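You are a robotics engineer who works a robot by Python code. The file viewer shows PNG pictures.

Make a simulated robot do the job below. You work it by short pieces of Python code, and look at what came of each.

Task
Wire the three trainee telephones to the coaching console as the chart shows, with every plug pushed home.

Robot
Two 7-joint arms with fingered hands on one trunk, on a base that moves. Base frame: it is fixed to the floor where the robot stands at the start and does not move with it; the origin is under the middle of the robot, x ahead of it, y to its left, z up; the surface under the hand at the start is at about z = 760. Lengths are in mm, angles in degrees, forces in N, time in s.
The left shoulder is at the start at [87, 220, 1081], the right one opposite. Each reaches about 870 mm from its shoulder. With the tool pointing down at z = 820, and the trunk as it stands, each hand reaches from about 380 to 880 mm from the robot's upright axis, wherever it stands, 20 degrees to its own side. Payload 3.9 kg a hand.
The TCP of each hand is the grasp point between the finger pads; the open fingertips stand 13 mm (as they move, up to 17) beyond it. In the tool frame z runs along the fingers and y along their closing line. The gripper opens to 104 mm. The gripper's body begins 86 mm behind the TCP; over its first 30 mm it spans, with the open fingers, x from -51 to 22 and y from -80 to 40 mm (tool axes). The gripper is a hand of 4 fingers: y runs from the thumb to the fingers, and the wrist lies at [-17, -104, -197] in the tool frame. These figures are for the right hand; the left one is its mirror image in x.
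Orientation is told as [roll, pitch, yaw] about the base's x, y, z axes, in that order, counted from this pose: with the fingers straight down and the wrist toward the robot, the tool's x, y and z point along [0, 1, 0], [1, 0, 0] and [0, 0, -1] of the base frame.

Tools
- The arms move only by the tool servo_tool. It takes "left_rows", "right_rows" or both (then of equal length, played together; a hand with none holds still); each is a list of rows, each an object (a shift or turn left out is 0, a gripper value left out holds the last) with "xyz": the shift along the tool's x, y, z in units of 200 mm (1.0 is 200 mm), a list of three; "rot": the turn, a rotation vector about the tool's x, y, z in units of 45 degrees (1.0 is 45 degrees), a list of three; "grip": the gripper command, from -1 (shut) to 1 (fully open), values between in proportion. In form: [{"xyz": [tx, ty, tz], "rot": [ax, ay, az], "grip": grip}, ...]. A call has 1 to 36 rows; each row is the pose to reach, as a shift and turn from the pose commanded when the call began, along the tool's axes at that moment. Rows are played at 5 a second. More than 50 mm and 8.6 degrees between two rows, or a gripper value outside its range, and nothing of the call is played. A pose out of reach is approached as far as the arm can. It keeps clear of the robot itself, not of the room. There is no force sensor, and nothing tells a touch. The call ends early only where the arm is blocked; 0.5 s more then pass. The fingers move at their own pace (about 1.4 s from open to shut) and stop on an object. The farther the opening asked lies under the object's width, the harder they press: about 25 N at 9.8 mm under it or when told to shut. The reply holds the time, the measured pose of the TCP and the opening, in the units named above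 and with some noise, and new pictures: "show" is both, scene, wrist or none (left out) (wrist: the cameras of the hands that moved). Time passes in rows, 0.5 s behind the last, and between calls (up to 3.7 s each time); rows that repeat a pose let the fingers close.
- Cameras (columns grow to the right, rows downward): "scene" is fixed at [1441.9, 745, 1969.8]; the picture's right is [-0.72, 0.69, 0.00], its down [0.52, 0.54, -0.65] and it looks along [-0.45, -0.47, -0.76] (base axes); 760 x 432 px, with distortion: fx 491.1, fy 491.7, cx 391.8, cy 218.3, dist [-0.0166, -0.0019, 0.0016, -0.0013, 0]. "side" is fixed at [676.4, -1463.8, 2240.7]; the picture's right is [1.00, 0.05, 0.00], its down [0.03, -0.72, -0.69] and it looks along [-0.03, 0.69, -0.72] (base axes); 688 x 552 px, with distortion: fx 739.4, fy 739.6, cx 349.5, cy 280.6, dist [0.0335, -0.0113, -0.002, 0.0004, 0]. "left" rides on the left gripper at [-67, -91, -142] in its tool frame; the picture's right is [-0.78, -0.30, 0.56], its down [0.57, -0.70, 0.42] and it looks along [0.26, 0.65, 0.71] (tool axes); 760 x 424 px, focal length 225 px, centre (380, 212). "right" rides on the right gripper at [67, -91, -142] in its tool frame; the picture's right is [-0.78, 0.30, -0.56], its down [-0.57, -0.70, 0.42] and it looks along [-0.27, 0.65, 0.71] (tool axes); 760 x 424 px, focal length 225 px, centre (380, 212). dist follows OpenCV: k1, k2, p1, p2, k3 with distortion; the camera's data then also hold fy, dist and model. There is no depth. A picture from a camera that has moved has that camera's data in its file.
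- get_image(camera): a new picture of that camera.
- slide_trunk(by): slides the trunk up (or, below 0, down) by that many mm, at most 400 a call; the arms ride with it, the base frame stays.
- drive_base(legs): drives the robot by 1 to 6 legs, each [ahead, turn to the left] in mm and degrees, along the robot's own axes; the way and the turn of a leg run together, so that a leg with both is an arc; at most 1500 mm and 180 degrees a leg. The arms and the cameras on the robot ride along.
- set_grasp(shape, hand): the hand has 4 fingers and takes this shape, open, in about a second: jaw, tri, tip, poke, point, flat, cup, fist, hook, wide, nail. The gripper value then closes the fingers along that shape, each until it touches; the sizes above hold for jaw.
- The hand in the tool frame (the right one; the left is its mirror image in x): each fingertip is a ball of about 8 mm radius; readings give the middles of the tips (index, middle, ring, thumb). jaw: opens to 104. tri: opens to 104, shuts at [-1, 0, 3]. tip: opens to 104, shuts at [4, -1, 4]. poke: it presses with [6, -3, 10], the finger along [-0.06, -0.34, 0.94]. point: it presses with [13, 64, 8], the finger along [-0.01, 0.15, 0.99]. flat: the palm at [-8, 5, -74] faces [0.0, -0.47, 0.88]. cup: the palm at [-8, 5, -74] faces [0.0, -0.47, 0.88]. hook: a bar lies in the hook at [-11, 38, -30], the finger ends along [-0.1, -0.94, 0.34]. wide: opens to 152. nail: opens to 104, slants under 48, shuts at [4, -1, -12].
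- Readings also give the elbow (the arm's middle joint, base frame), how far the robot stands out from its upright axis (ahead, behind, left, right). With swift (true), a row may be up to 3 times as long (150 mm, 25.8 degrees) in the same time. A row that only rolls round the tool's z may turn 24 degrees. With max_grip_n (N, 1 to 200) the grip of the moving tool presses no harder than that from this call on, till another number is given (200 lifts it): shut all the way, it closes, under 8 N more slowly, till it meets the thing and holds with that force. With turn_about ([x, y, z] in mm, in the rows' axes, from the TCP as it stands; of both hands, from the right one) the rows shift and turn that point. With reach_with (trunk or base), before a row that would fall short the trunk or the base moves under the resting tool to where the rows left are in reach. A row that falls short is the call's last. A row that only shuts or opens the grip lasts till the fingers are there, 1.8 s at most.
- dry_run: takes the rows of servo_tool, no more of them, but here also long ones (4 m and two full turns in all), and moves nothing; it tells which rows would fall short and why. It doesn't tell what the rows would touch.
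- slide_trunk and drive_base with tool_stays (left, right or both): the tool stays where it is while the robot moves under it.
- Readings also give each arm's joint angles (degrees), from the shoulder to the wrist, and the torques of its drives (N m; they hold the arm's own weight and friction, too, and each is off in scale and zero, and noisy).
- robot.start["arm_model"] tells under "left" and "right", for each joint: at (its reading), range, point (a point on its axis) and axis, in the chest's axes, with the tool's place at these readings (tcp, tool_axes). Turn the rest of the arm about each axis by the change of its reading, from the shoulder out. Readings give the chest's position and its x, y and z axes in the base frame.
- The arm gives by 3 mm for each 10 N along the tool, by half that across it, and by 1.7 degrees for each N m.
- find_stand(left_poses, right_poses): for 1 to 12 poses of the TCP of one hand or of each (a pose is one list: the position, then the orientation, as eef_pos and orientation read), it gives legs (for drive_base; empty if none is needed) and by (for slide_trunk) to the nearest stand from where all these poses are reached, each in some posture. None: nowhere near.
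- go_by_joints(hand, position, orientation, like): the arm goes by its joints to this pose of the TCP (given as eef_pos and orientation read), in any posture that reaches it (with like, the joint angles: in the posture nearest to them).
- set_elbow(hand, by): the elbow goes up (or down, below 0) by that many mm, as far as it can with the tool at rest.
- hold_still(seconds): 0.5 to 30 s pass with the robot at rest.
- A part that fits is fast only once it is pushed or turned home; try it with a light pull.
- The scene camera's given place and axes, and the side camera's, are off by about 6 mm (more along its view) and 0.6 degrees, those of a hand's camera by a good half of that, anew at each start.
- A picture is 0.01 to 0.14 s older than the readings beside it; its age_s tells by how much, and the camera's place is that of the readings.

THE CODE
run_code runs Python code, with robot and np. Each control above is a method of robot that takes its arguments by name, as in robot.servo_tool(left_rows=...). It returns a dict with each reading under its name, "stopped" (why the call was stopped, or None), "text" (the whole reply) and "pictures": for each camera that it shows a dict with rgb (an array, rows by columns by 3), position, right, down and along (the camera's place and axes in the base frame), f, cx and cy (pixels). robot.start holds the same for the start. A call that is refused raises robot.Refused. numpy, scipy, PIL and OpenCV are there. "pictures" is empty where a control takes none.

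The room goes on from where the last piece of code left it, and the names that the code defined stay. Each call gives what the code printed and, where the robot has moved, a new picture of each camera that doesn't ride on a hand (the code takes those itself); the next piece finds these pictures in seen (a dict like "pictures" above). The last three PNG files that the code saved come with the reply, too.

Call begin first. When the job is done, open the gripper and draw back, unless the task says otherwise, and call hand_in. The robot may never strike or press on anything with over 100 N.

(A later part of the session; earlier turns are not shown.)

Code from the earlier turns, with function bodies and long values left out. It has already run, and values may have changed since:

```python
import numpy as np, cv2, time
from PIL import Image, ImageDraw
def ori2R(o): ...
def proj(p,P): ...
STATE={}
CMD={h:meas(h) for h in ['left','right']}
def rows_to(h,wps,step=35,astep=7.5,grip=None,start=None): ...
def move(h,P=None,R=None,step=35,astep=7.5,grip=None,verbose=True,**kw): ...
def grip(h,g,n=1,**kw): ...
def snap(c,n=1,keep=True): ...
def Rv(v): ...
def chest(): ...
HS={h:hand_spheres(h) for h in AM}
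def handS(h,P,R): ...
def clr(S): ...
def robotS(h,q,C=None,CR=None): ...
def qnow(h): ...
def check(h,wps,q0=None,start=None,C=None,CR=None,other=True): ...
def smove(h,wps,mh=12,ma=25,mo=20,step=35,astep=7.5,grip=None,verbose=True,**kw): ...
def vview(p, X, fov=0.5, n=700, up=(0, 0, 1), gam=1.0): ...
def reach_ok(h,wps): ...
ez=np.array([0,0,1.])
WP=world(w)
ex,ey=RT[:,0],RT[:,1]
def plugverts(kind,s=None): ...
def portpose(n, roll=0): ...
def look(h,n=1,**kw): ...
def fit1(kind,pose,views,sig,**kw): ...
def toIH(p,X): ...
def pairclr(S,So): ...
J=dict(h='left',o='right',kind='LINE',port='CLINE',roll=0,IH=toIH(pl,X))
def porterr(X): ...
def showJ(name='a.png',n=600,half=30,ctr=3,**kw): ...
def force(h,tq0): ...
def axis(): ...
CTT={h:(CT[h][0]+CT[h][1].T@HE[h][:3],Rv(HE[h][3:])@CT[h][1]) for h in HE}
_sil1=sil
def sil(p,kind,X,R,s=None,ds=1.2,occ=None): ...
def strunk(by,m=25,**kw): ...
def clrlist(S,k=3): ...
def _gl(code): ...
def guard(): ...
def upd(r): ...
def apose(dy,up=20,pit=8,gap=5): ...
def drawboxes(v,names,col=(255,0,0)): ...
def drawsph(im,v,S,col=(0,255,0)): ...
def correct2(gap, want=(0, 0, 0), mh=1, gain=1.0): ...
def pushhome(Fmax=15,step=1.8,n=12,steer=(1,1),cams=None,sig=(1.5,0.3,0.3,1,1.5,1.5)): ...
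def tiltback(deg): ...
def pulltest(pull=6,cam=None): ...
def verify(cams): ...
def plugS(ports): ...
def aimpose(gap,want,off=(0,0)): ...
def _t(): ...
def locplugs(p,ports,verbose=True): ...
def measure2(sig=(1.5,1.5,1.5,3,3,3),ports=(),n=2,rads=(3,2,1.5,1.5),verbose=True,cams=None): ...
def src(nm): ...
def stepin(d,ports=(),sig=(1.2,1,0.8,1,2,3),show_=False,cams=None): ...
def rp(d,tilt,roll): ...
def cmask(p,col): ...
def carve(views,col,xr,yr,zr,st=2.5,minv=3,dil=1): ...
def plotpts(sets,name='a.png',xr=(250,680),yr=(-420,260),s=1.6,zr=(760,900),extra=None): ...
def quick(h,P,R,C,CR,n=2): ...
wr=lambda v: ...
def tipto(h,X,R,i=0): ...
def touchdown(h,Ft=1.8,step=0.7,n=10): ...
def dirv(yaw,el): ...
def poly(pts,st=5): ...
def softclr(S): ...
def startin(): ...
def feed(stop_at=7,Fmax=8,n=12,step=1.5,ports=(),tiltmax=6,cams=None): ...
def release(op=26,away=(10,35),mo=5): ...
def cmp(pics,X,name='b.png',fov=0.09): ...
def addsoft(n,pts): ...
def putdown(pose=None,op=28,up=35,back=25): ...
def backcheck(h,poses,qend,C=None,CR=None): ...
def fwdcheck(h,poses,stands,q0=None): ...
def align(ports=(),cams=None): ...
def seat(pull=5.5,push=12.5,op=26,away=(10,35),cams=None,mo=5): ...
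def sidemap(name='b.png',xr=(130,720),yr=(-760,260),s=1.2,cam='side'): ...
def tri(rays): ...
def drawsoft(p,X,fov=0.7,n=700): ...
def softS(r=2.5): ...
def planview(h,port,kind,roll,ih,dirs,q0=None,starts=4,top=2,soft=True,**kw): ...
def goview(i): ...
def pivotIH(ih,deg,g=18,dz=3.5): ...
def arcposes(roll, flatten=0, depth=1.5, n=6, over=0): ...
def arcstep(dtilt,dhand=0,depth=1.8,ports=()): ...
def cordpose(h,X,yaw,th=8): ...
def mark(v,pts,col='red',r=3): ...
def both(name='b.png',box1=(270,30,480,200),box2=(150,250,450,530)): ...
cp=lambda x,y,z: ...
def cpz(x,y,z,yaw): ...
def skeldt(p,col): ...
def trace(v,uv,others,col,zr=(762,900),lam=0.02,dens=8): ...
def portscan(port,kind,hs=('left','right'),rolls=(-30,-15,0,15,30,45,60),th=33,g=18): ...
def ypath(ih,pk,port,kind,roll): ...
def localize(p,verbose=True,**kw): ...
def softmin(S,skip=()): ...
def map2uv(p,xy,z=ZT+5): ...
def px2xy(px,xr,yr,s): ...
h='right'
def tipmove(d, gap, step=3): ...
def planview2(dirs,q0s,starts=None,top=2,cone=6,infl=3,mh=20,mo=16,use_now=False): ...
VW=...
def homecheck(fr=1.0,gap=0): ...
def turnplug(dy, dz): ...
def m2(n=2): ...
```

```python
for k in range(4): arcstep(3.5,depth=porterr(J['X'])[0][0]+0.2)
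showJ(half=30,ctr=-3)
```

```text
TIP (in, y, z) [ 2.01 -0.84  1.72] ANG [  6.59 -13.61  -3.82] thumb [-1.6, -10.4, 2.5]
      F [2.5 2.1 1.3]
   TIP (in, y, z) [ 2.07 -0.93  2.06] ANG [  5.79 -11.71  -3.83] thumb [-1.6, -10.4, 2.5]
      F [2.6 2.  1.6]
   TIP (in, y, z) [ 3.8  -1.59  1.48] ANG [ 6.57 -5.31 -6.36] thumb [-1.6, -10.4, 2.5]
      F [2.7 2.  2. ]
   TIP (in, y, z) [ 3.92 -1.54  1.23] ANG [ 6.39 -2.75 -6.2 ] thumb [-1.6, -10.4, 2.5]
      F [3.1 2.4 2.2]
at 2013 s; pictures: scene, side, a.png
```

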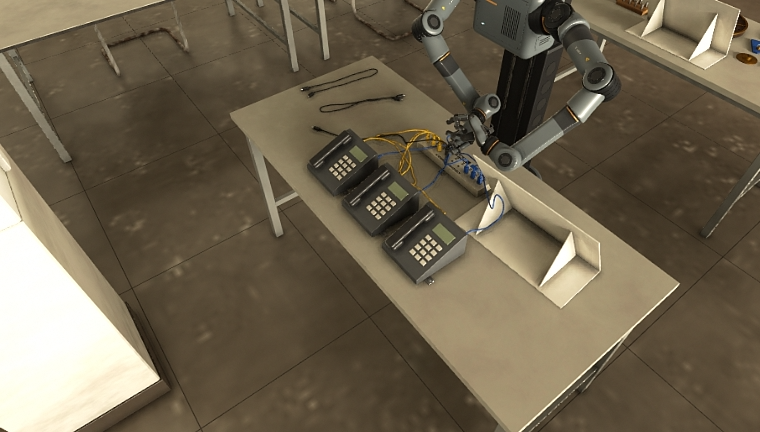

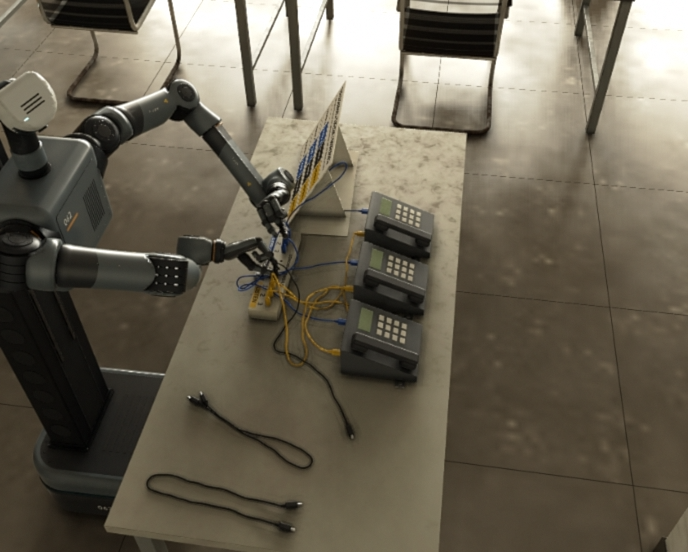

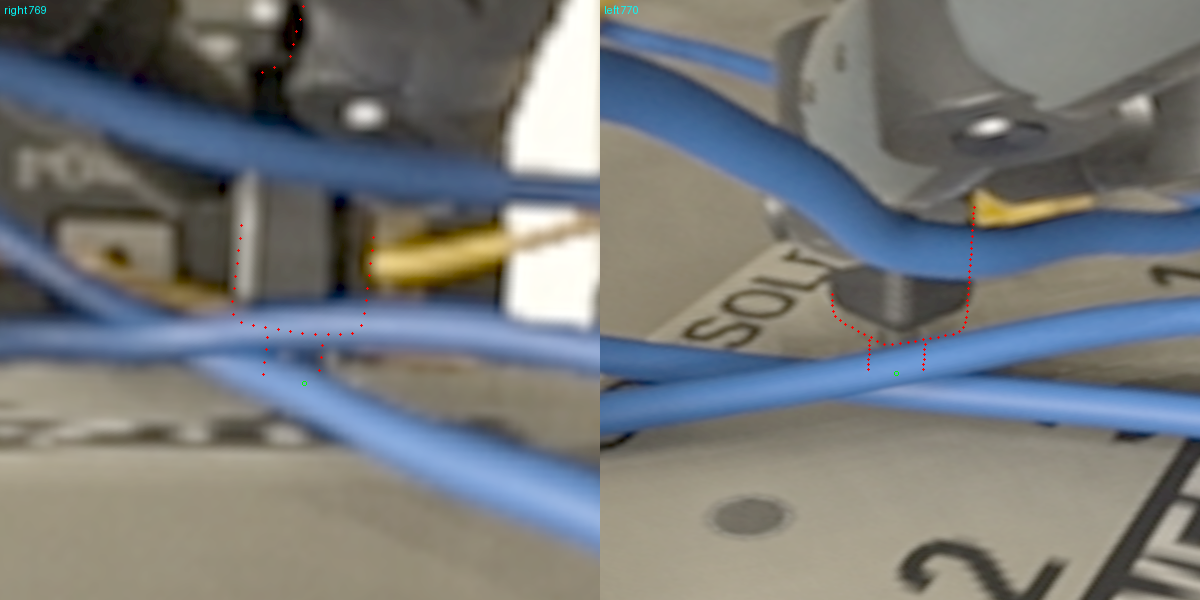

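```python
src('fitplugs'); src('sil'); import inspect; print(sil.__code__.co_filename,_sil1.__code__.co_filename)
import linecache
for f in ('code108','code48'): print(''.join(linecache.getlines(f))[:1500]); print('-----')
```

```text
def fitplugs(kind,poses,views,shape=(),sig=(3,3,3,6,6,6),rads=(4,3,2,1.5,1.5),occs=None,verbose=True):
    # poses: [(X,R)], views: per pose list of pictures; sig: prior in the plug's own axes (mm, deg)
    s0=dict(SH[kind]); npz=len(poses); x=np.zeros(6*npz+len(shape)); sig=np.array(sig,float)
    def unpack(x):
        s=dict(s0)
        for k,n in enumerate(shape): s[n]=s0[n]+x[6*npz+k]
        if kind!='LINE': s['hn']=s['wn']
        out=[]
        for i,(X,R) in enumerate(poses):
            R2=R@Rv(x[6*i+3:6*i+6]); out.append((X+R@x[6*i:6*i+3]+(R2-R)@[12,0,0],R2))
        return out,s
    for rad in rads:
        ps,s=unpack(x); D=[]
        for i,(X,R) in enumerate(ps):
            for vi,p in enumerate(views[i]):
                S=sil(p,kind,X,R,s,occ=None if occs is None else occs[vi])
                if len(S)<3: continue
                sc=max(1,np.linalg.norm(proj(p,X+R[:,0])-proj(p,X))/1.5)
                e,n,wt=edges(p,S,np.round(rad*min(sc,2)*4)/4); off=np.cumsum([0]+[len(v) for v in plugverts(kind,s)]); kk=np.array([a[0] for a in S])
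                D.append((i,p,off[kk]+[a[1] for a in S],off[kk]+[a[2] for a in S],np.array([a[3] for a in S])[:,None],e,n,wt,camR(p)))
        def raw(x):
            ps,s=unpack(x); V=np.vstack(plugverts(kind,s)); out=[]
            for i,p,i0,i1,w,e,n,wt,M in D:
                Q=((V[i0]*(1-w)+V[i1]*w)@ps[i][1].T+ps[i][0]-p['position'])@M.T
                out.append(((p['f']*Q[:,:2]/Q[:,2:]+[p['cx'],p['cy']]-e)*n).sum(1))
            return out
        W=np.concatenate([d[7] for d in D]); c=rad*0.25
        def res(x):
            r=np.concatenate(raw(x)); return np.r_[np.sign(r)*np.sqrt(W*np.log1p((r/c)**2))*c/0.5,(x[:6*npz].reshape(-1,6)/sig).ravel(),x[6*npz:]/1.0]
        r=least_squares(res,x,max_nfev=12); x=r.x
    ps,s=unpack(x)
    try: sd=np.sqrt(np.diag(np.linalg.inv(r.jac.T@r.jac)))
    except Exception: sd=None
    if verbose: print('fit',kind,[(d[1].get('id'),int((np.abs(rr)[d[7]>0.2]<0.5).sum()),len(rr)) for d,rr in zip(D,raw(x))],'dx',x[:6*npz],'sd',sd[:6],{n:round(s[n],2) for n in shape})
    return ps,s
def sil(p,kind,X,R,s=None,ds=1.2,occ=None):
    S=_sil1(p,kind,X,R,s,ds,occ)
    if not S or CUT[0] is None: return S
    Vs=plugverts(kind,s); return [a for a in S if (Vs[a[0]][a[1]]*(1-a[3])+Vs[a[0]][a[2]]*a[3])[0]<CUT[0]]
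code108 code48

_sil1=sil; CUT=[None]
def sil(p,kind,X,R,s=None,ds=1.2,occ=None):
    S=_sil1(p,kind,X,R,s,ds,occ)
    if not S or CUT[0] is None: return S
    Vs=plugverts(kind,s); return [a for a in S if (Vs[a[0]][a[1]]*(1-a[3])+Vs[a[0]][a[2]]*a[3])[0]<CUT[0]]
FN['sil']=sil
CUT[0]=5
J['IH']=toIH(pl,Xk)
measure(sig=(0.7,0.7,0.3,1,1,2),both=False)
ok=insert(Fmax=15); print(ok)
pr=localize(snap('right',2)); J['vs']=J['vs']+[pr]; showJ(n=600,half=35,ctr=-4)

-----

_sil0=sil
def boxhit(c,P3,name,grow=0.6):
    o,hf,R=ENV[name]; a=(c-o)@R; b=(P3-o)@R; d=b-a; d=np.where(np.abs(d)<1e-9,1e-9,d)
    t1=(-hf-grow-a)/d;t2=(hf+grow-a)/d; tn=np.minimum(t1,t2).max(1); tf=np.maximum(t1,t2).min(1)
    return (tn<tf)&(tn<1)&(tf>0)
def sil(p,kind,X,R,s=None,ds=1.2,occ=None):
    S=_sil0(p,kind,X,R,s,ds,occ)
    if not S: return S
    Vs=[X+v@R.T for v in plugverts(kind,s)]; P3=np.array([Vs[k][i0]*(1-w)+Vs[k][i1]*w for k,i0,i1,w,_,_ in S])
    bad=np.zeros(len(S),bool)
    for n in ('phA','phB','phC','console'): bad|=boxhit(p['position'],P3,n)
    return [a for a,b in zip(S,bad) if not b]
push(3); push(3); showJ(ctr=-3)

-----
at 2013 s; pictures: none, as the robot has not moved
```

```python
_sil2=sil
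def sil(p,kind,X,R,s=None,ds=1.2,occ=None):
    S=_sil2(p,kind,X,R,s,ds,occ)
    if not S or kind!='POWER' or 'id' not in p: return S
    if 'bm' not in p or p['bm'].shape!=p['rgb'].shape[:2]: p['bm']=cv2.dilate(cmask(p,'blue').astype(np.uint8),np.ones((5,5),np.uint8))>0
    Vs=[X+v@R.T for v in plugverts(kind,s)]; uv=np.round(proj(p,np.array([Vs[a[0]][a[1]]*(1-a[3])+Vs[a[0]][a[2]]*a[3] for a in S]))).astype(int)
    uv[:,0]=np.clip(uv[:,0],0,p['bm'].shape[1]-1); uv[:,1]=np.clip(uv[:,1],0,p['bm'].shape[0]-1); bad=p['bm'][uv[:,1],uv[:,0]]
    return [a for a,b in zip(S,bad) if not b]
vs=[localize(snap(c,3),False) for c in ('right','left')]; Xp,Rp=portpose('POWER3',-25)
X=fit1('POWER',(Xp-Rp[:,0]*6.5,Rp@Rv([6,0,0])),vs,(1.5,0.7,0.7,5,4,4),rads=(3,2,1.5,1.25)); print(porterr(X)); J['X']=X; J['vs']=vs; J['IH']=toIH(vs[0],X); showJ(half=30,ctr=-3)
```

```text
fit POWER [(771, 14, 18), (772, 31, 39)] dx [-0.65  0.26  0.24 -5.12 -2.36 -1.79] sd [0.1  0.13 0.21 2.66 1.36 0.95] {}
(array([ 2.22, -0.49,  1.1 ]), array([ 0.87, -2.27, -1.92]))
at 2013 s; pictures: a.png
```

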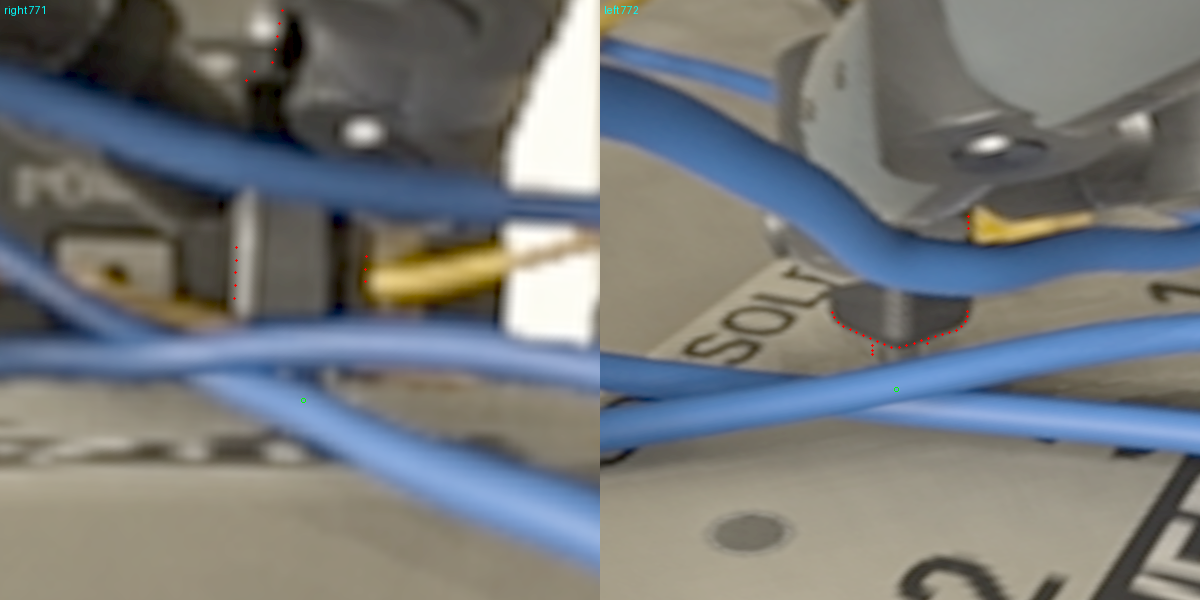

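```python
grip(h,-1,2,max_grip_n=16); J['adv']=0
def pushsteps(n,Fmax,step=1.5,latk=0.0,sig=(2,0.4,0.4,1,1.2,1.2)):
    for k in range(n):
        tip,ang=porterr(J['X']); lat=np.clip(np.radians([ang[2],-ang[1]])*20*0.4,-0.5,0.5)
        stepin([step,*lat],sig=sig)
        if J['F'][0]>Fmax or np.linalg.norm(porterr(J['X'])[1][1:])>8: break
pushsteps(5,8); showJ(half=30,ctr=-3)
```

```text
!! restored f
   TIP (in, y, z) [ 2.12 -0.87  1.63] ANG [ 0.5  -0.83  0.42] thumb [-3.0, -8.4, 2.1]
      adv 1.5 F [3.9 3.6 1.7] gap 3.1
   TIP (in, y, z) [ 2.28 -0.77  1.46] ANG [ 0.2  -0.47  1.13] thumb [-4.2, -9.4, 2.5]
      adv 3.0 F [4.7 3.6 1.4] gap 3.1
   TIP (in, y, z) [ 2.86 -0.75  1.82] ANG [ 0.08 -0.    0.93] thumb [-4.2, -9.4, 2.5]
      adv 4.5 F [5.2 4.  1.2] gap 3.1
   TIP (in, y, z) [ 3.37 -0.68  1.63] ANG [-0.04  0.5   1.57] thumb [-3.8, -7.9, 2.2]
      adv 6.0 F [7.5 3.7 1. ] gap 3.1
   TIP (in, y, z) [ 3.48 -1.05  1.52] ANG [-0.26  0.88  1.75] thumb [-5.3, -7.2, 1.3]
      adv 7.5 F [8.  3.7 0.5] gap 3.1
at 2019 s; pictures: scene, side, a.png
```

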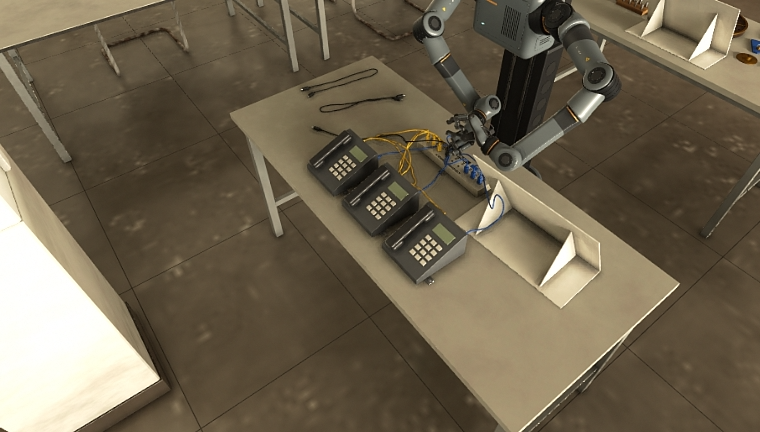

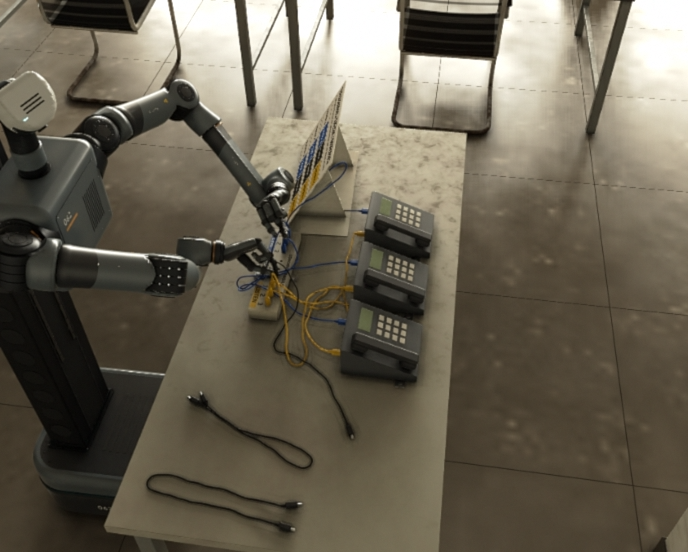

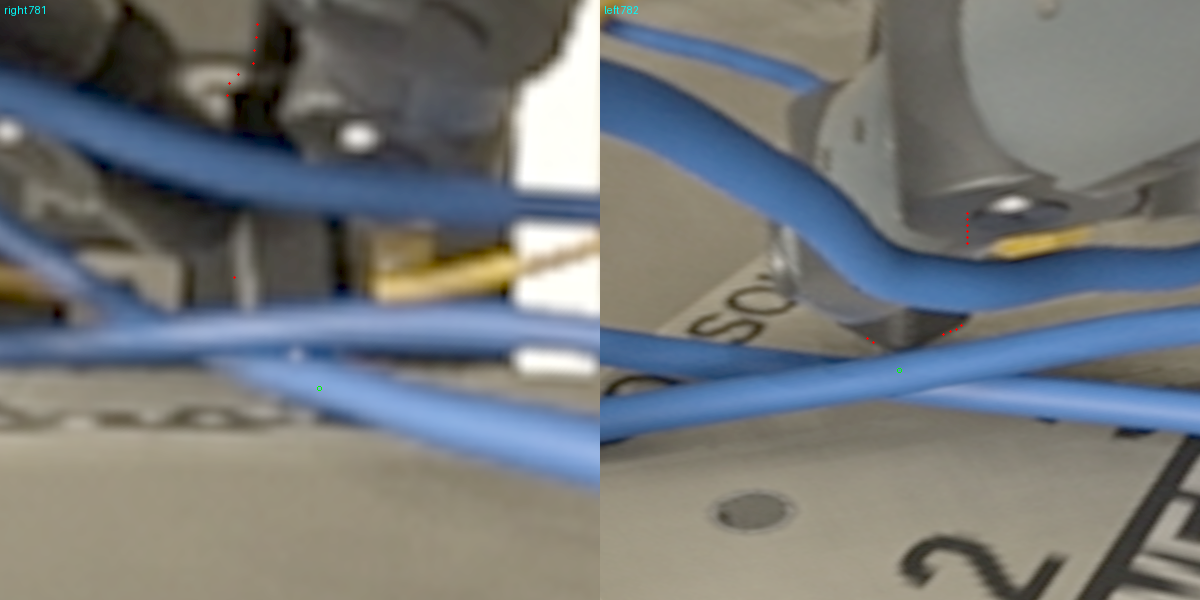

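```python
for k in range(3): stepin([0,-1.0,0],sig=(2,0.4,0.4,1,1.2,1.2))
showJ(half=30,ctr=-3)
```

```text
TIP (in, y, z) [ 3.53 -0.9   1.38] ANG [-0.37  1.19  2.06] thumb [-5.3, -7.2, 1.3]
      adv 7.5 F [7.9 3.8 0.5] gap 3.1
   TIP (in, y, z) [ 3.38 -1.58  1.44] ANG [-0.29  0.99  2.43] thumb [-5.3, -7.2, 1.3]
      adv 7.5 F [7.2 2.9 0.6] gap 2.8
   TIP (in, y, z) [ 3.11 -1.94  2.06] ANG [-0.17  0.49  2.69] thumb [-5.3, -7.2, 1.3]
      adv 7.5 F [7.2 1.7 1.1] gap 2.8
at 2022 s; pictures: scene, side, a.png
```

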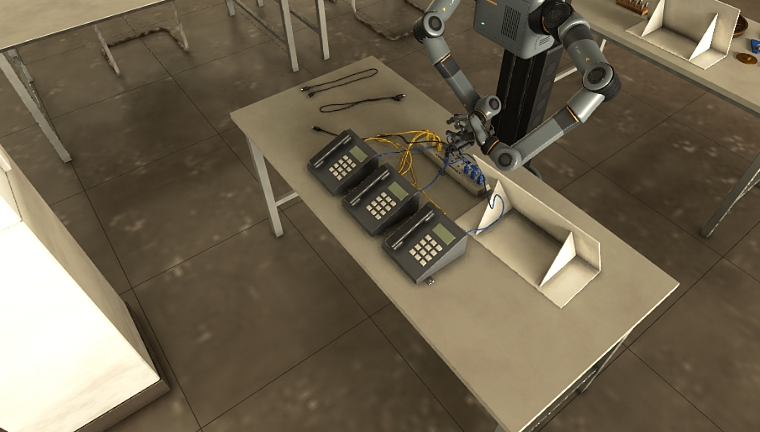

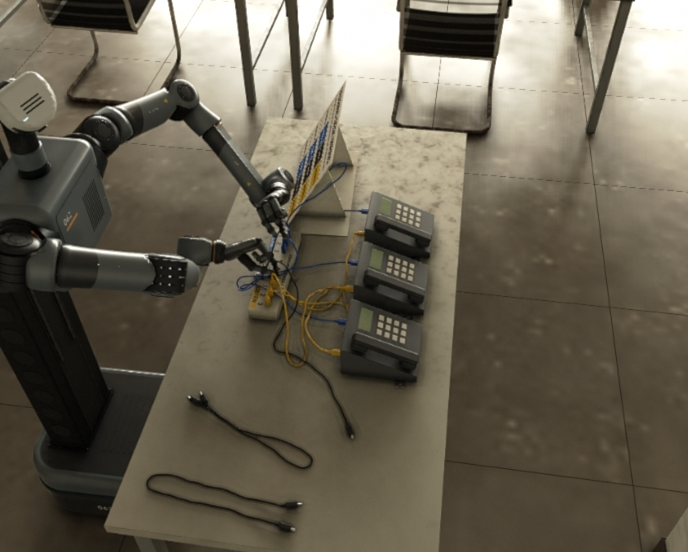

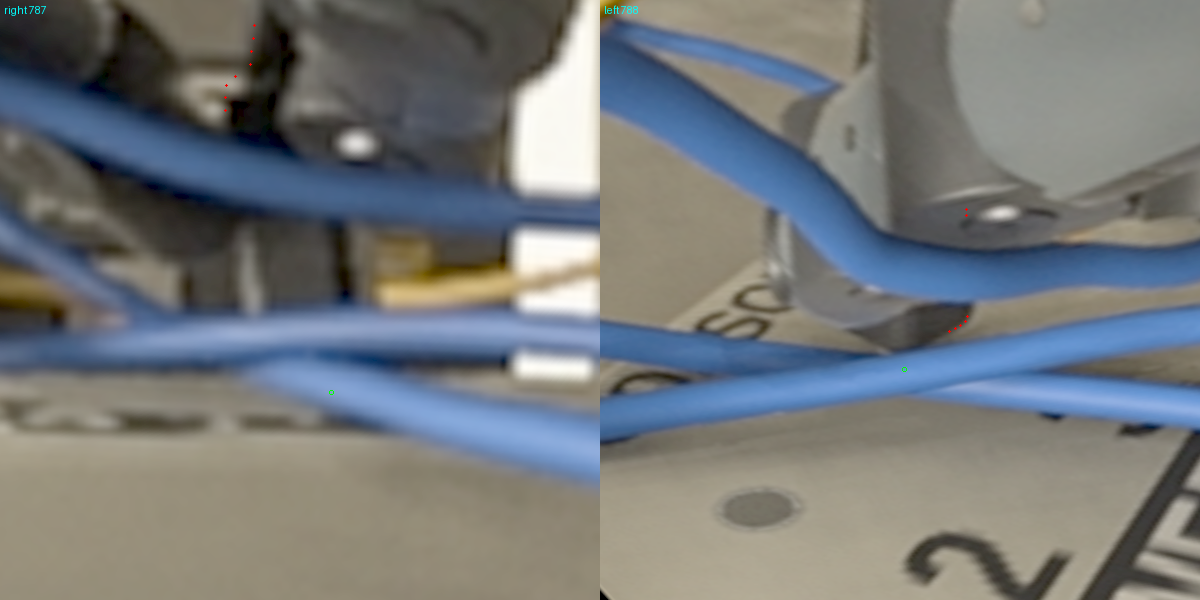

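```python
move(h,CMD[h][0]+axis()@[-5,1.0,0],step=1.2,verbose=False); print((axis().T@force(h,J['tq0'])).round(1))
sidemap('b.png',xr=(330,700),yr=(-560,100),s=1.8)
P8,R8,_=VW[8]; Pl,Rl=CMD['left']
w=[(Pl+np.array([0,0,70]),Rl),(np.array([500,-110,1050.]),Rl),(P8+ez*90,R8),(P8,R8)]; c=check('left',w); print(c,reach_ok('left',w),min(softmin(handS('left',*x)) for x in rows_to('left',w,20,5)))
```

```text
[-0.6  3.3  1.1]
{'hand': (15.0, 35, 'chart'), 'arm': (30.2, 9, 'chart'), 'marg': 32, 'ikerr': np.float64(0.0), 'other': 59, 'self': 221, 'q': array([ 65.,  37., -86.,  40., -12.,  80., -86.])} True (21, 'Y1', 6)
at 2023 s; pictures: scene, side, b.png
```

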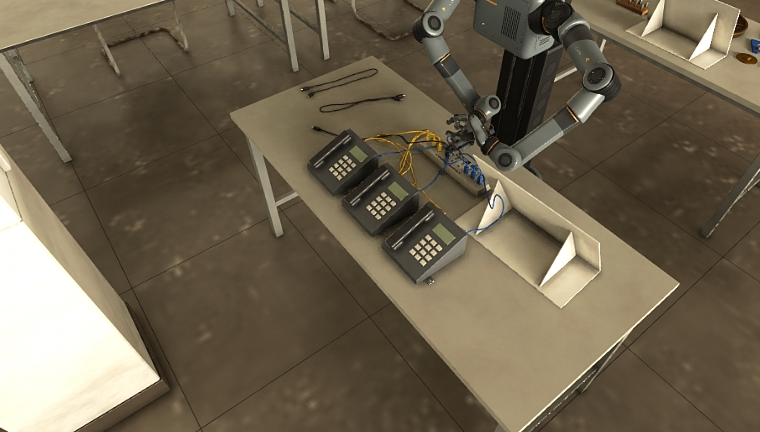

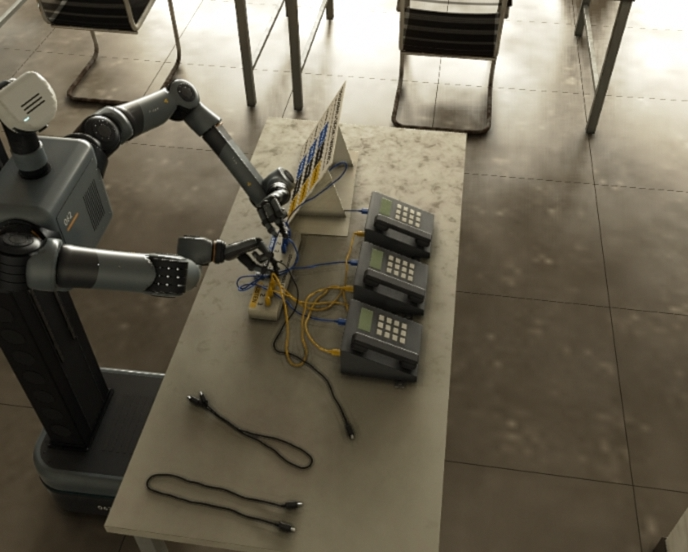

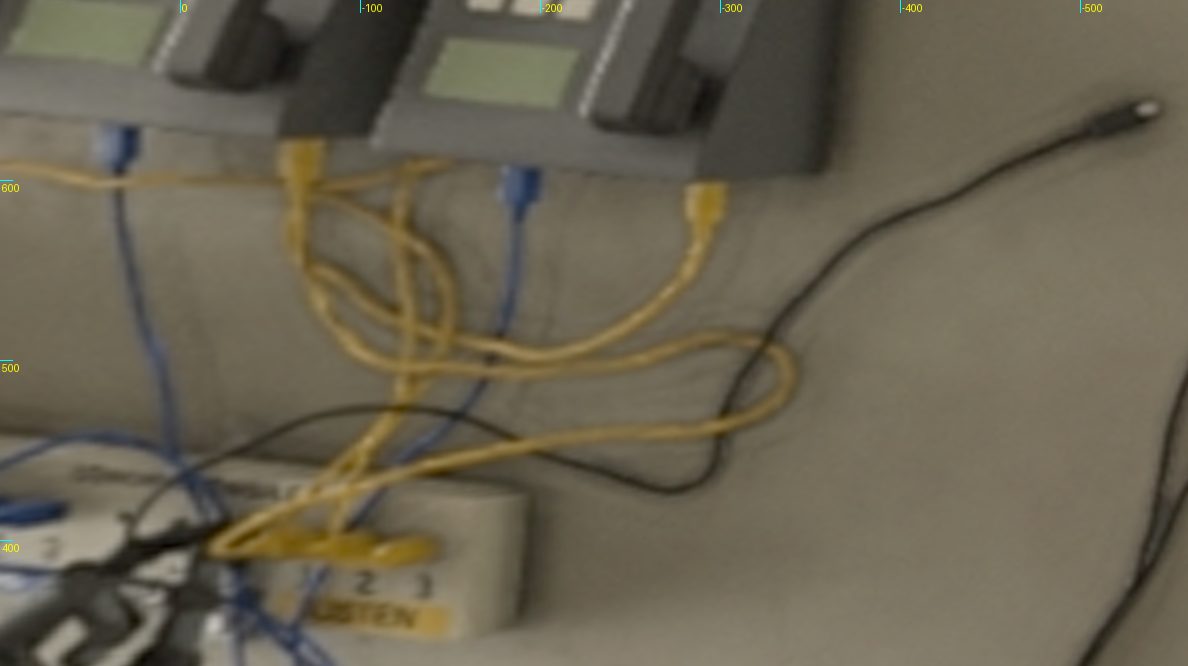

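```python
w=[(Pl+np.array([-10,-10,70]),Rl),(np.array([490,-130,1050.]),Rl),(P8+ez*90,R8),(P8+ez*10,R8)]; c=check('left',w); print(c)
smove('left',w,mh=14,ma=25,verbose=False)
vs=[localize(snap(c,3),True) for c in ('right','left')]; Xp,Rp=portpose('POWER3',-25)
X=fit1('POWER',(Xp-Rp[:,0]*6.2,Rp),vs,(1.5,0.7,0.7,5,4,4),rads=(3,2,1.5,1.25)); print(porterr(X)); J['X']=X; J['vs']=vs; J['IH']=toIH(vs[0],X); showJ(half=30,ctr=-3)
```

```text
{'hand': (31.2, 35, 'chart'), 'arm': (41.8, 9, 'chart'), 'marg': 33, 'ikerr': np.float64(0.0), 'other': 57, 'self': 224, 'q': array([ 65.,  38., -86.,  42., -12.,  80., -85.])}
loc 789 right {'A': 5, 'C': 3} out 0 med 0.10 d [-0.5   0.11  0.42  0.   -0.04 -0.  ]
loc 790 left {'con': 4, 'tC': 2, 'kC': 5} out 4 med 0.23 d [0.5  0.42 0.12 0.1  0.05 0.01]
fit POWER [(789, 2, 10), (790, 42, 73)] dx [ 0.34 -1.53  0.64 -1.02  0.42  2.61] sd [0.32 0.28 0.45 2.75 1.22 0.86] {}
(array([ 3.52, -0.56,  0.48]), array([-1.02,  0.42,  2.61]))
at 2029 s; pictures: scene, side, a.png
```

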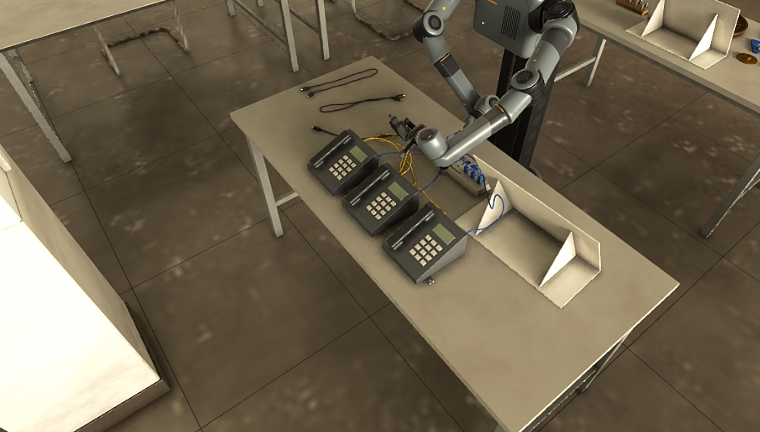

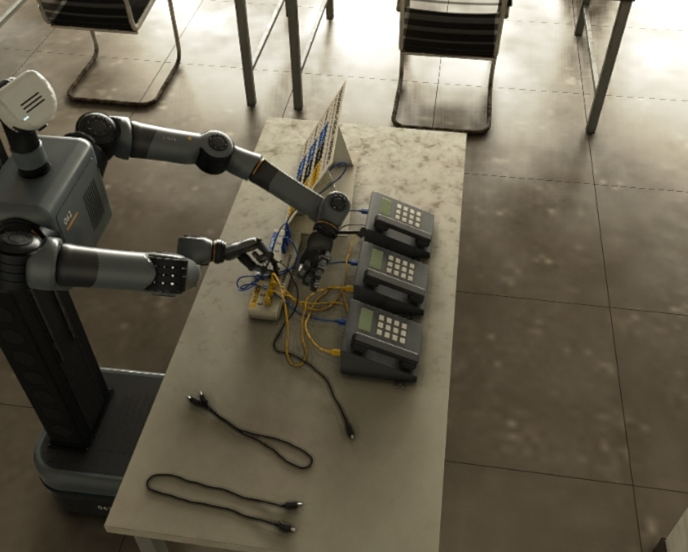

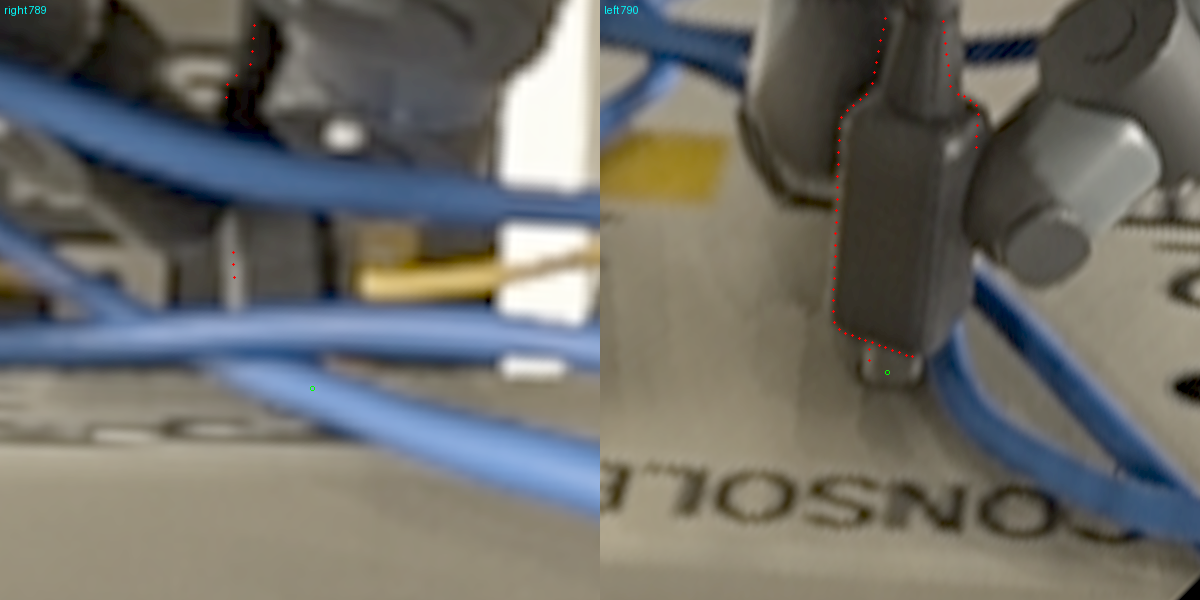

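```python
def twistpose(a):
    h=J['h']; Xp,Rp=portpose(J['port'],J['roll']); dR=Rv([0,0,a]); Pc,Rc=CMD[h]; return Xp+dR@(Pc-Xp),dR@Rc
for a in (10,15,20):
    P,R=twistpose(a); c=check(h,[(P,R),(P-ez*9,R)]); print(a,c['hand'],c['other'],c['marg'],clr(handS(h,P-ez*9,R)[27:]))
print(STATE['right_fingertips'])
```

```text
10 (1.5, 8, 'console') 106 23 (19.4, 10, 'table')
15 (1.5, 8, 'console') 106 21 (19.4, 10, 'table')
20 (1.5, 8, 'console') 106 20 (19.4, 10, 'table')
[[8.4, 10.9, 5.1], [-10.7, -1.9, -57.5], [-30.1, -3.4, -63.7], [-4.5, -8.2, 2.8]]
at 2029 s; pictures: none, as the robot has not moved
```

```python
P,R=twistpose(18); move(h,P-ez*1.5,R,step=2,astep=2.5,verbose=False); J['roll']=-7
measure2(sig=(1.5,0.5,0.5,5,2,2),rads=(3,2,1.5,1.25),n=3); print((axis().T@force(h,J['tq0'])).round(1)); showJ(half=30,ctr=-3)
```

```text
loc 791 right {'A': 7} out 0 med 0.11 d [-0.06  0.03 -0.33 -0.    0.02  0.  ]
loc 792 left {'con': 4, 'tC': 2, 'kC': 4} out 4 med 0.22 d [ 0.33  0.19 -0.46  0.09  0.    0.04]
fit POWER [(791, 5, 12), (792, 46, 69)] dx [-0.   -0.12 -0.07 -0.07  0.35  0.09] sd [0.36 0.12 0.45 1.9  1.47 0.47] {}
   TIP (in, y, z) [ 3.52 -0.24  0.72] ANG [-1.12  0.54  2.64] thumb [-4.5, -8.2, 2.8]
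[0.9 4.1 1.8]
at 2031 s; pictures: scene, side, a.png
```

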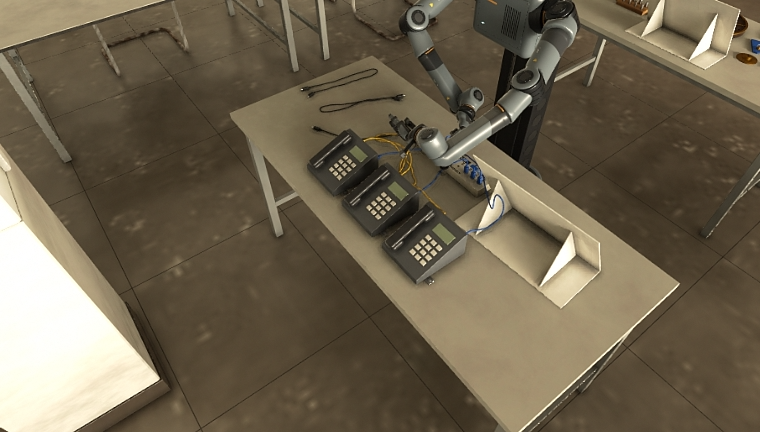

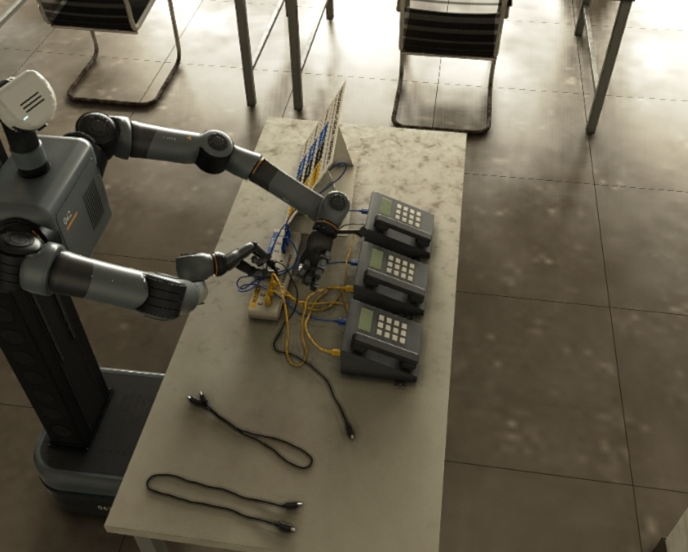

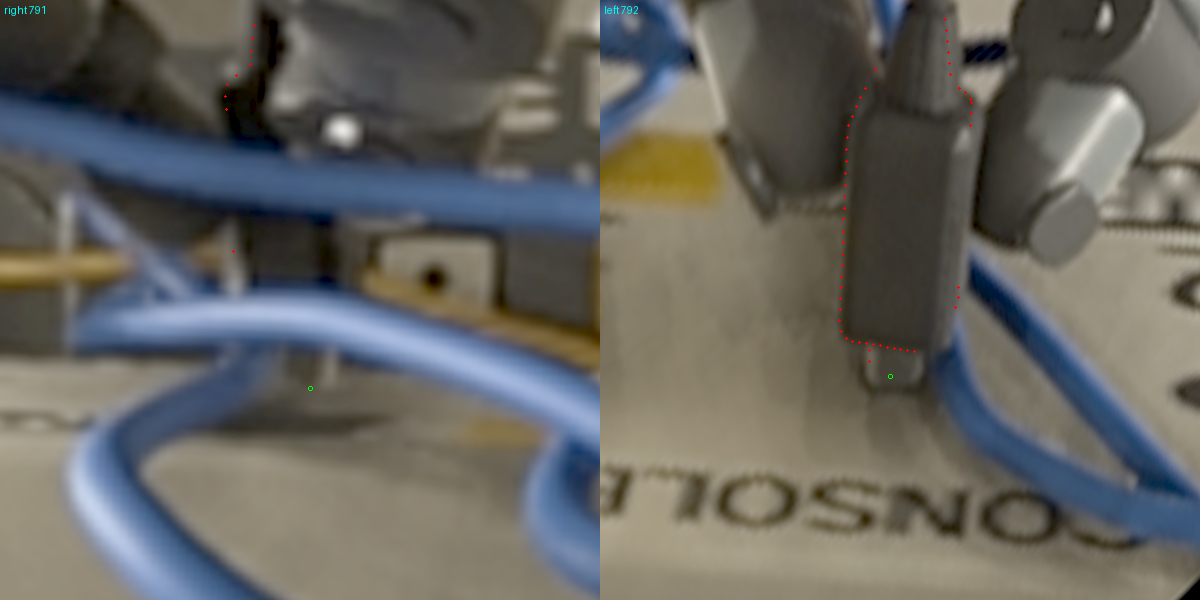

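```python
addsoft('K2',[(413,-59,836),(416,-62,860),(432,-80,885),(458,-120,890),(472,-170,865),(462,-215,820),(440,-250,780),(428,-275,764),(480,-305,764),(560,-370,764),(630,-510,764)])
pl=J['vs'][1]; X0=np.array([430,-70,830.]); ps_=robot.get_image(camera='side')['pictures']['side']
Image.fromarray(np.hstack([drawsoft(pl,X0,0.55,750),drawsoft(ps_,X0,0.065,750)])).save('a.png')
```

```text
at 2031 s; pictures: a.png
```

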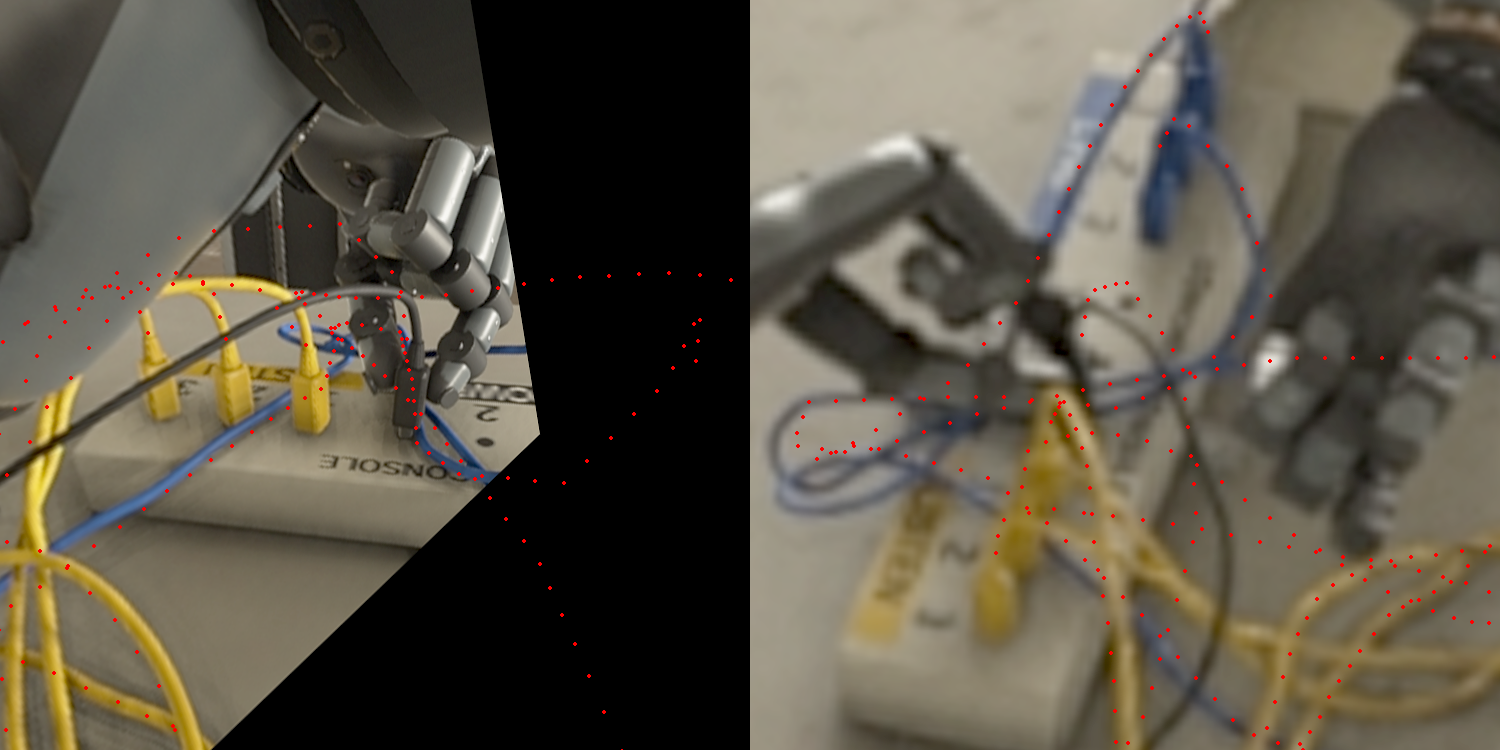

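```python
addsoft('K2',[(414,-58,836),(418,-59,853),(435,-70,866),(460,-100,865),(478,-140,850),(478,-180,828),(458,-225,795),(428,-275,764),(480,-305,764),(560,-370,764),(630,-510,764)])
Sr=np.r_[robotS('right',qnow('right')),handS('right',CMD['right'][0]-ez*8,CMD['right'][1]),np.c_[WP['POWER3']+ez[None]*np.array([[8],[18],[28],[38]]),[7,7,7,4]]]
res=[]; h2='left'; S0=HS[h2]
for yaw in range(0,360,15):
    for tilt in (30,40,50):
        for td in (-30,0,20,40,60,80):
            R=Rv(np.array([-np.sin(np.radians(td)),np.cos(np.radians(td)),0])*tilt)@Rv([0,0,yaw])@ori2R([0,0,0])
            t=S0[[0,8],:3]@R.T; i=t[:,2].argmin(); sc=1e9
            for k,X in enumerate(((438,-67,802),(435,-52,802))):
                P=np.array(X)-t[i]; S=handS(h2,P,R); rest=S[np.r_[2:8,10:len(S)]]
                sc=min(sc,clr(rest)[0],pairclr(S,Sr)+3,softmin(S,('B2',))[0]+4,softmin(rest)[0]+6)
                if k==0: sc=min(sc,softmin(S)[0]+6)
            res.append((round(float(sc),1),yaw,tilt,td,int(i),P,R))
res.sort(key=lambda r:-r[0])
for r_ in res[:22]: print(r_[:5],quick('left',r_[5],r_[6],*chest()))
```

```text
(10.0, 300, 30, 20, 1) 36
(10.0, 315, 30, 40, 1) 45
(8.0, 300, 40, 20, 1) 15
(8.0, 315, 30, 60, 1) 55
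(7.0, 285, 40, 20, 1) 11
(6.7, 315, 30, 80, 1) 72
(6.6, 315, 30, -30, 0) 117
(6.0, 300, 50, 20, 1) 8
(5.6, 285, 40, -30, 0) 83
(5.4, 300, 30, 40, 1) 26
(5.0, 300, 30, -30, 0) 96
(5.0, 315, 30, 0, 0) 68
(4.7, 300, 40, -30, 0) 100
(4.6, 315, 40, -30, 0) 121
(4.0, 270, 50, 0, 1) -99
(4.0, 285, 50, 20, 1) 15
(3.0, 285, 50, -30, 0) 88
(3.0, 300, 30, 60, 1) 32
(3.0, 300, 50, 0, 0) 31
(3.0, 315, 50, 0, 0) 42
(3.0, 330, 30, 80, 1) 92
(2.0, 270, 50, 20, 1) -99
at 2031 s; pictures: none, as the robot has not moved
```

```python
def slant(yaw,tilt,td): return Rv(np.array([-np.sin(np.radians(td)),np.cos(np.radians(td)),0])*tilt)@Rv([0,0,yaw])@ori2R([0,0,0])
for a in ((315,30,-30),(320,30,-15),(325,30,0),(315,35,-15)):
    R=slant(*a); t=S0[[0,8],:3]@R.T; print(a,t.round(1).tolist())
    for X in ((438,-67,802),(436,-52,802)):
        P=np.array(X)-t[0]; S=handS('left',P,R); print('   ',clr(S[np.r_[2:8,10:39]]),round(pairclr(S,Sr)),[(n,d,i) for n,d,i,_ in softclr(S) if d<15])
    w=[(P+np.array([70,20,130]),R),(P+np.array([40,5,30]),R),(P+np.array([10,-12,8]),R)]; print('   ',check('left',w),(P+R@CTT['left'][0]).round())
```

```text
(315, 30, -30) [[0.6, -13.1, -8.7], [-9.6, 9.7, 4.2]]
    (9.2, 0, 'console') 4 [('B2', 3, 8), ('K2', 6, 13)]
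    (7.6, 0, 'console') 6 [('B2', -5, 0), ('K2', 12, 7)]
    {'hand': (9.6, 0, 'console'), 'arm': (14.2, 9, 'chart'), 'marg': 2, 'ikerr': np.float64(778.6), 'other': -2, 'self': 156, 'q': array([   1.,   89.,   18.,   81., -148.,  109., -170.])} [399. -66. 986.]
(320, 30, -15) [[1.8, -13.7, -7.7], [-10.5, 8.9, 3.7]]
    (10.3, 0, 'console') 2 [('B2', 2, 8), ('K2', 10, 10)]
    (8.5, 0, 'console') 4 [('B2', -5, 0)]
    {'hand': (9.6, 0, 'console'), 'arm': (-13.5, 9, 'chart'), 'marg': 2, 'ikerr': np.float64(352.7), 'other': 10, 'self': 153, 'q': array([ 168.,  145., -145.,  133.,  -94.,   93., -170.])} [406. -55. 987.]
(325, 30, 0) [[3.2, -14.0, -6.5], [-11.4, 8.0, 3.1]]
    (11.3, 0, 'console') -1 [('B2', 0, 8), ('K2', 10, 10)]
    (9.5, 0, 'console') 1 [('B2', -5, 0)]
    {'hand': (9.6, 0, 'console'), 'arm': (29.9, 9, 'chart'), 'marg': 2, 'ikerr': np.float64(921.2), 'other': 8, 'self': 200, 'q': array([  76.,   74., -100.,   85.,  -71.,   47., -170.])} [408. -42. 987.]
(315, 35, -15) [[0.1, -13.9, -7.4], [-9.4, 9.8, 4.5]]
    (9.3, 0, 'console') 4 [('B2', 3, 8), ('K2', 14, 10)]
    (7.4, 0, 'console') 7 [('B2', -5, 0)]
    {'hand': (9.6, 0, 'console'), 'arm': (-37.0, 9, 'chart'), 'marg': 2, 'ikerr': np.float64(638.4), 'other': -31, 'self': 141, 'q': array([  12.,   52.,   -1.,   77., -117.,   94., -170.])} [424. -49. 989.]
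at 2031 s; pictures: none, as the robot has not moved
```

```python
h='right'
for k in range(4):
    stepin([-2,-0.6,-0.3],sig=(2,1.5,1.5,1.5,2.5,2.5))
    if porterr(J['X'])[0][0]<-0.8: break
showJ(half=30,ctr=-3)
```

```text
TIP (in, y, z) [ 3.19 -0.06 -0.33] ANG [-0.46  0.35  4.67] thumb [-4.5, -8.2, 2.8]
      adv 5.5 F [-2.4  3.7  1.3] gap 2.8
   TIP (in, y, z) [3.77 0.14 0.08] ANG [-0.52 -0.17  4.62] thumb [-3.7, -9.0, 1.9]
      adv 3.5 F [-5.3  2.8  2. ] gap 2.8
   TIP (in, y, z) [1.74 0.54 1.58] ANG [-1.32  0.45  3.55] thumb [-4.0, -9.9, 2.1]
      adv 1.5 F [-1.3  1.5  1.8] gap 2.5
   TIP (in, y, z) [-0.01  0.12  2.58] ANG [-1.98  1.    3.62] thumb [-4.0, -9.9, 2.1]
      adv -0.5 F [-1.8  1.3  1.5] gap 2.5
at 2036 s; pictures: scene, side, a.png
```

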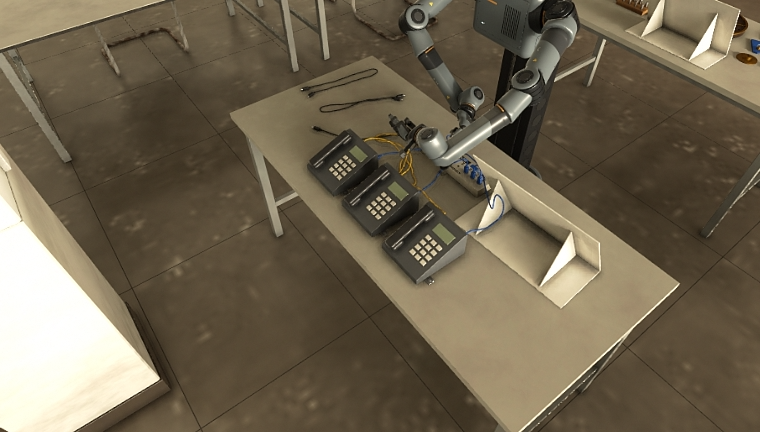

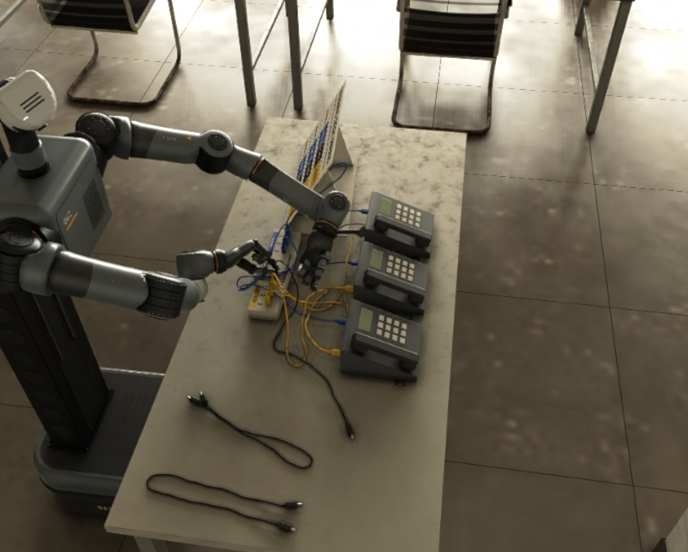

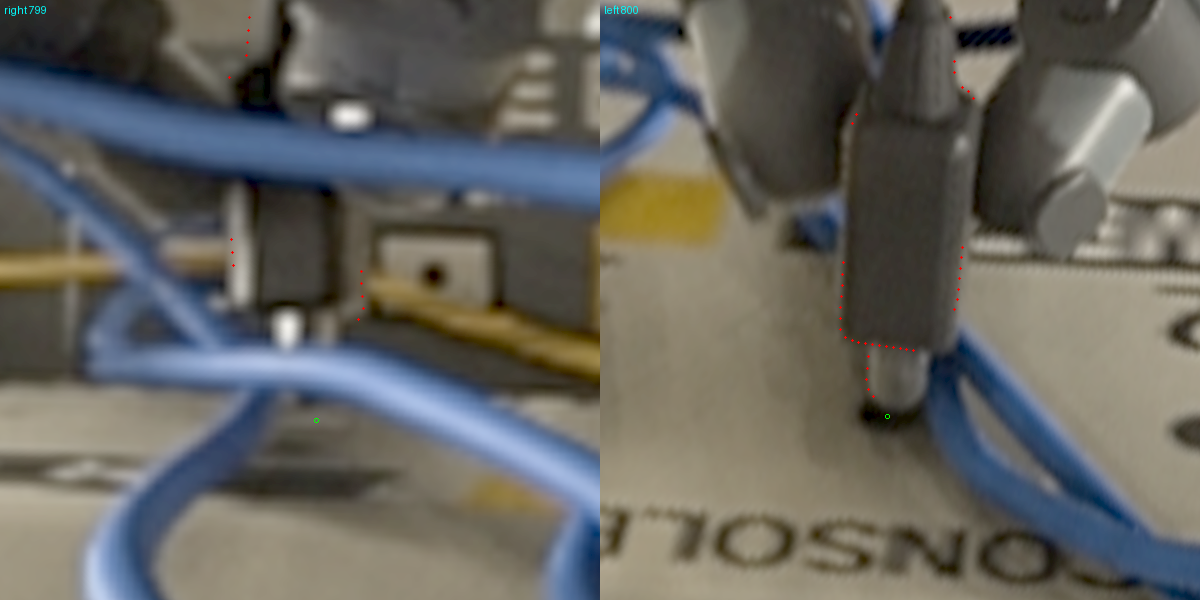

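```python
startin(); m2(3); tipmove(ey*1,1.2,step=1.5); m2()
Pc0=CMD[h][0].copy()
move(h,Pc0+ey*21,CMD[h][1],step=2,verbose=False); upd(robot.hold_still(seconds=1.5)); print(force(h,J['tq0']).round(1)); pa=look('left',2,verbose=False)
move(h,Pc0-ey*1,CMD[h][1],step=2,verbose=False); m2(); pb=J['vs'][1]; X0=WP['POWER3']+ey*10+ez*3
Image.fromarray(np.hstack([vview(q,X0,38/np.linalg.norm(q['position']-X0),700,gam=0.55)['rgb'] for q in (pa,pb)])).save('a.png')
```

```text
TIP (in, y, z) [0.29 0.11 2.56] ANG [-2.21  1.92  3.55] thumb [-4.0, -9.9, 2.1]
   clr (9.9, 9, 'pLISTEN1') 100
   TIP (in, y, z) [-0.17 -0.69  1.09] ANG [-1.93  2.71  3.49] thumb [-4.0, -9.9, 2.1]
[ 0.7  1.  -0.4]
   TIP (in, y, z) [-0.76  0.28  0.27] ANG [-1.93  2.81  2.95] thumb [-4.0, -9.9, 2.1]
at 2046 s; pictures: scene, side, a.png
```

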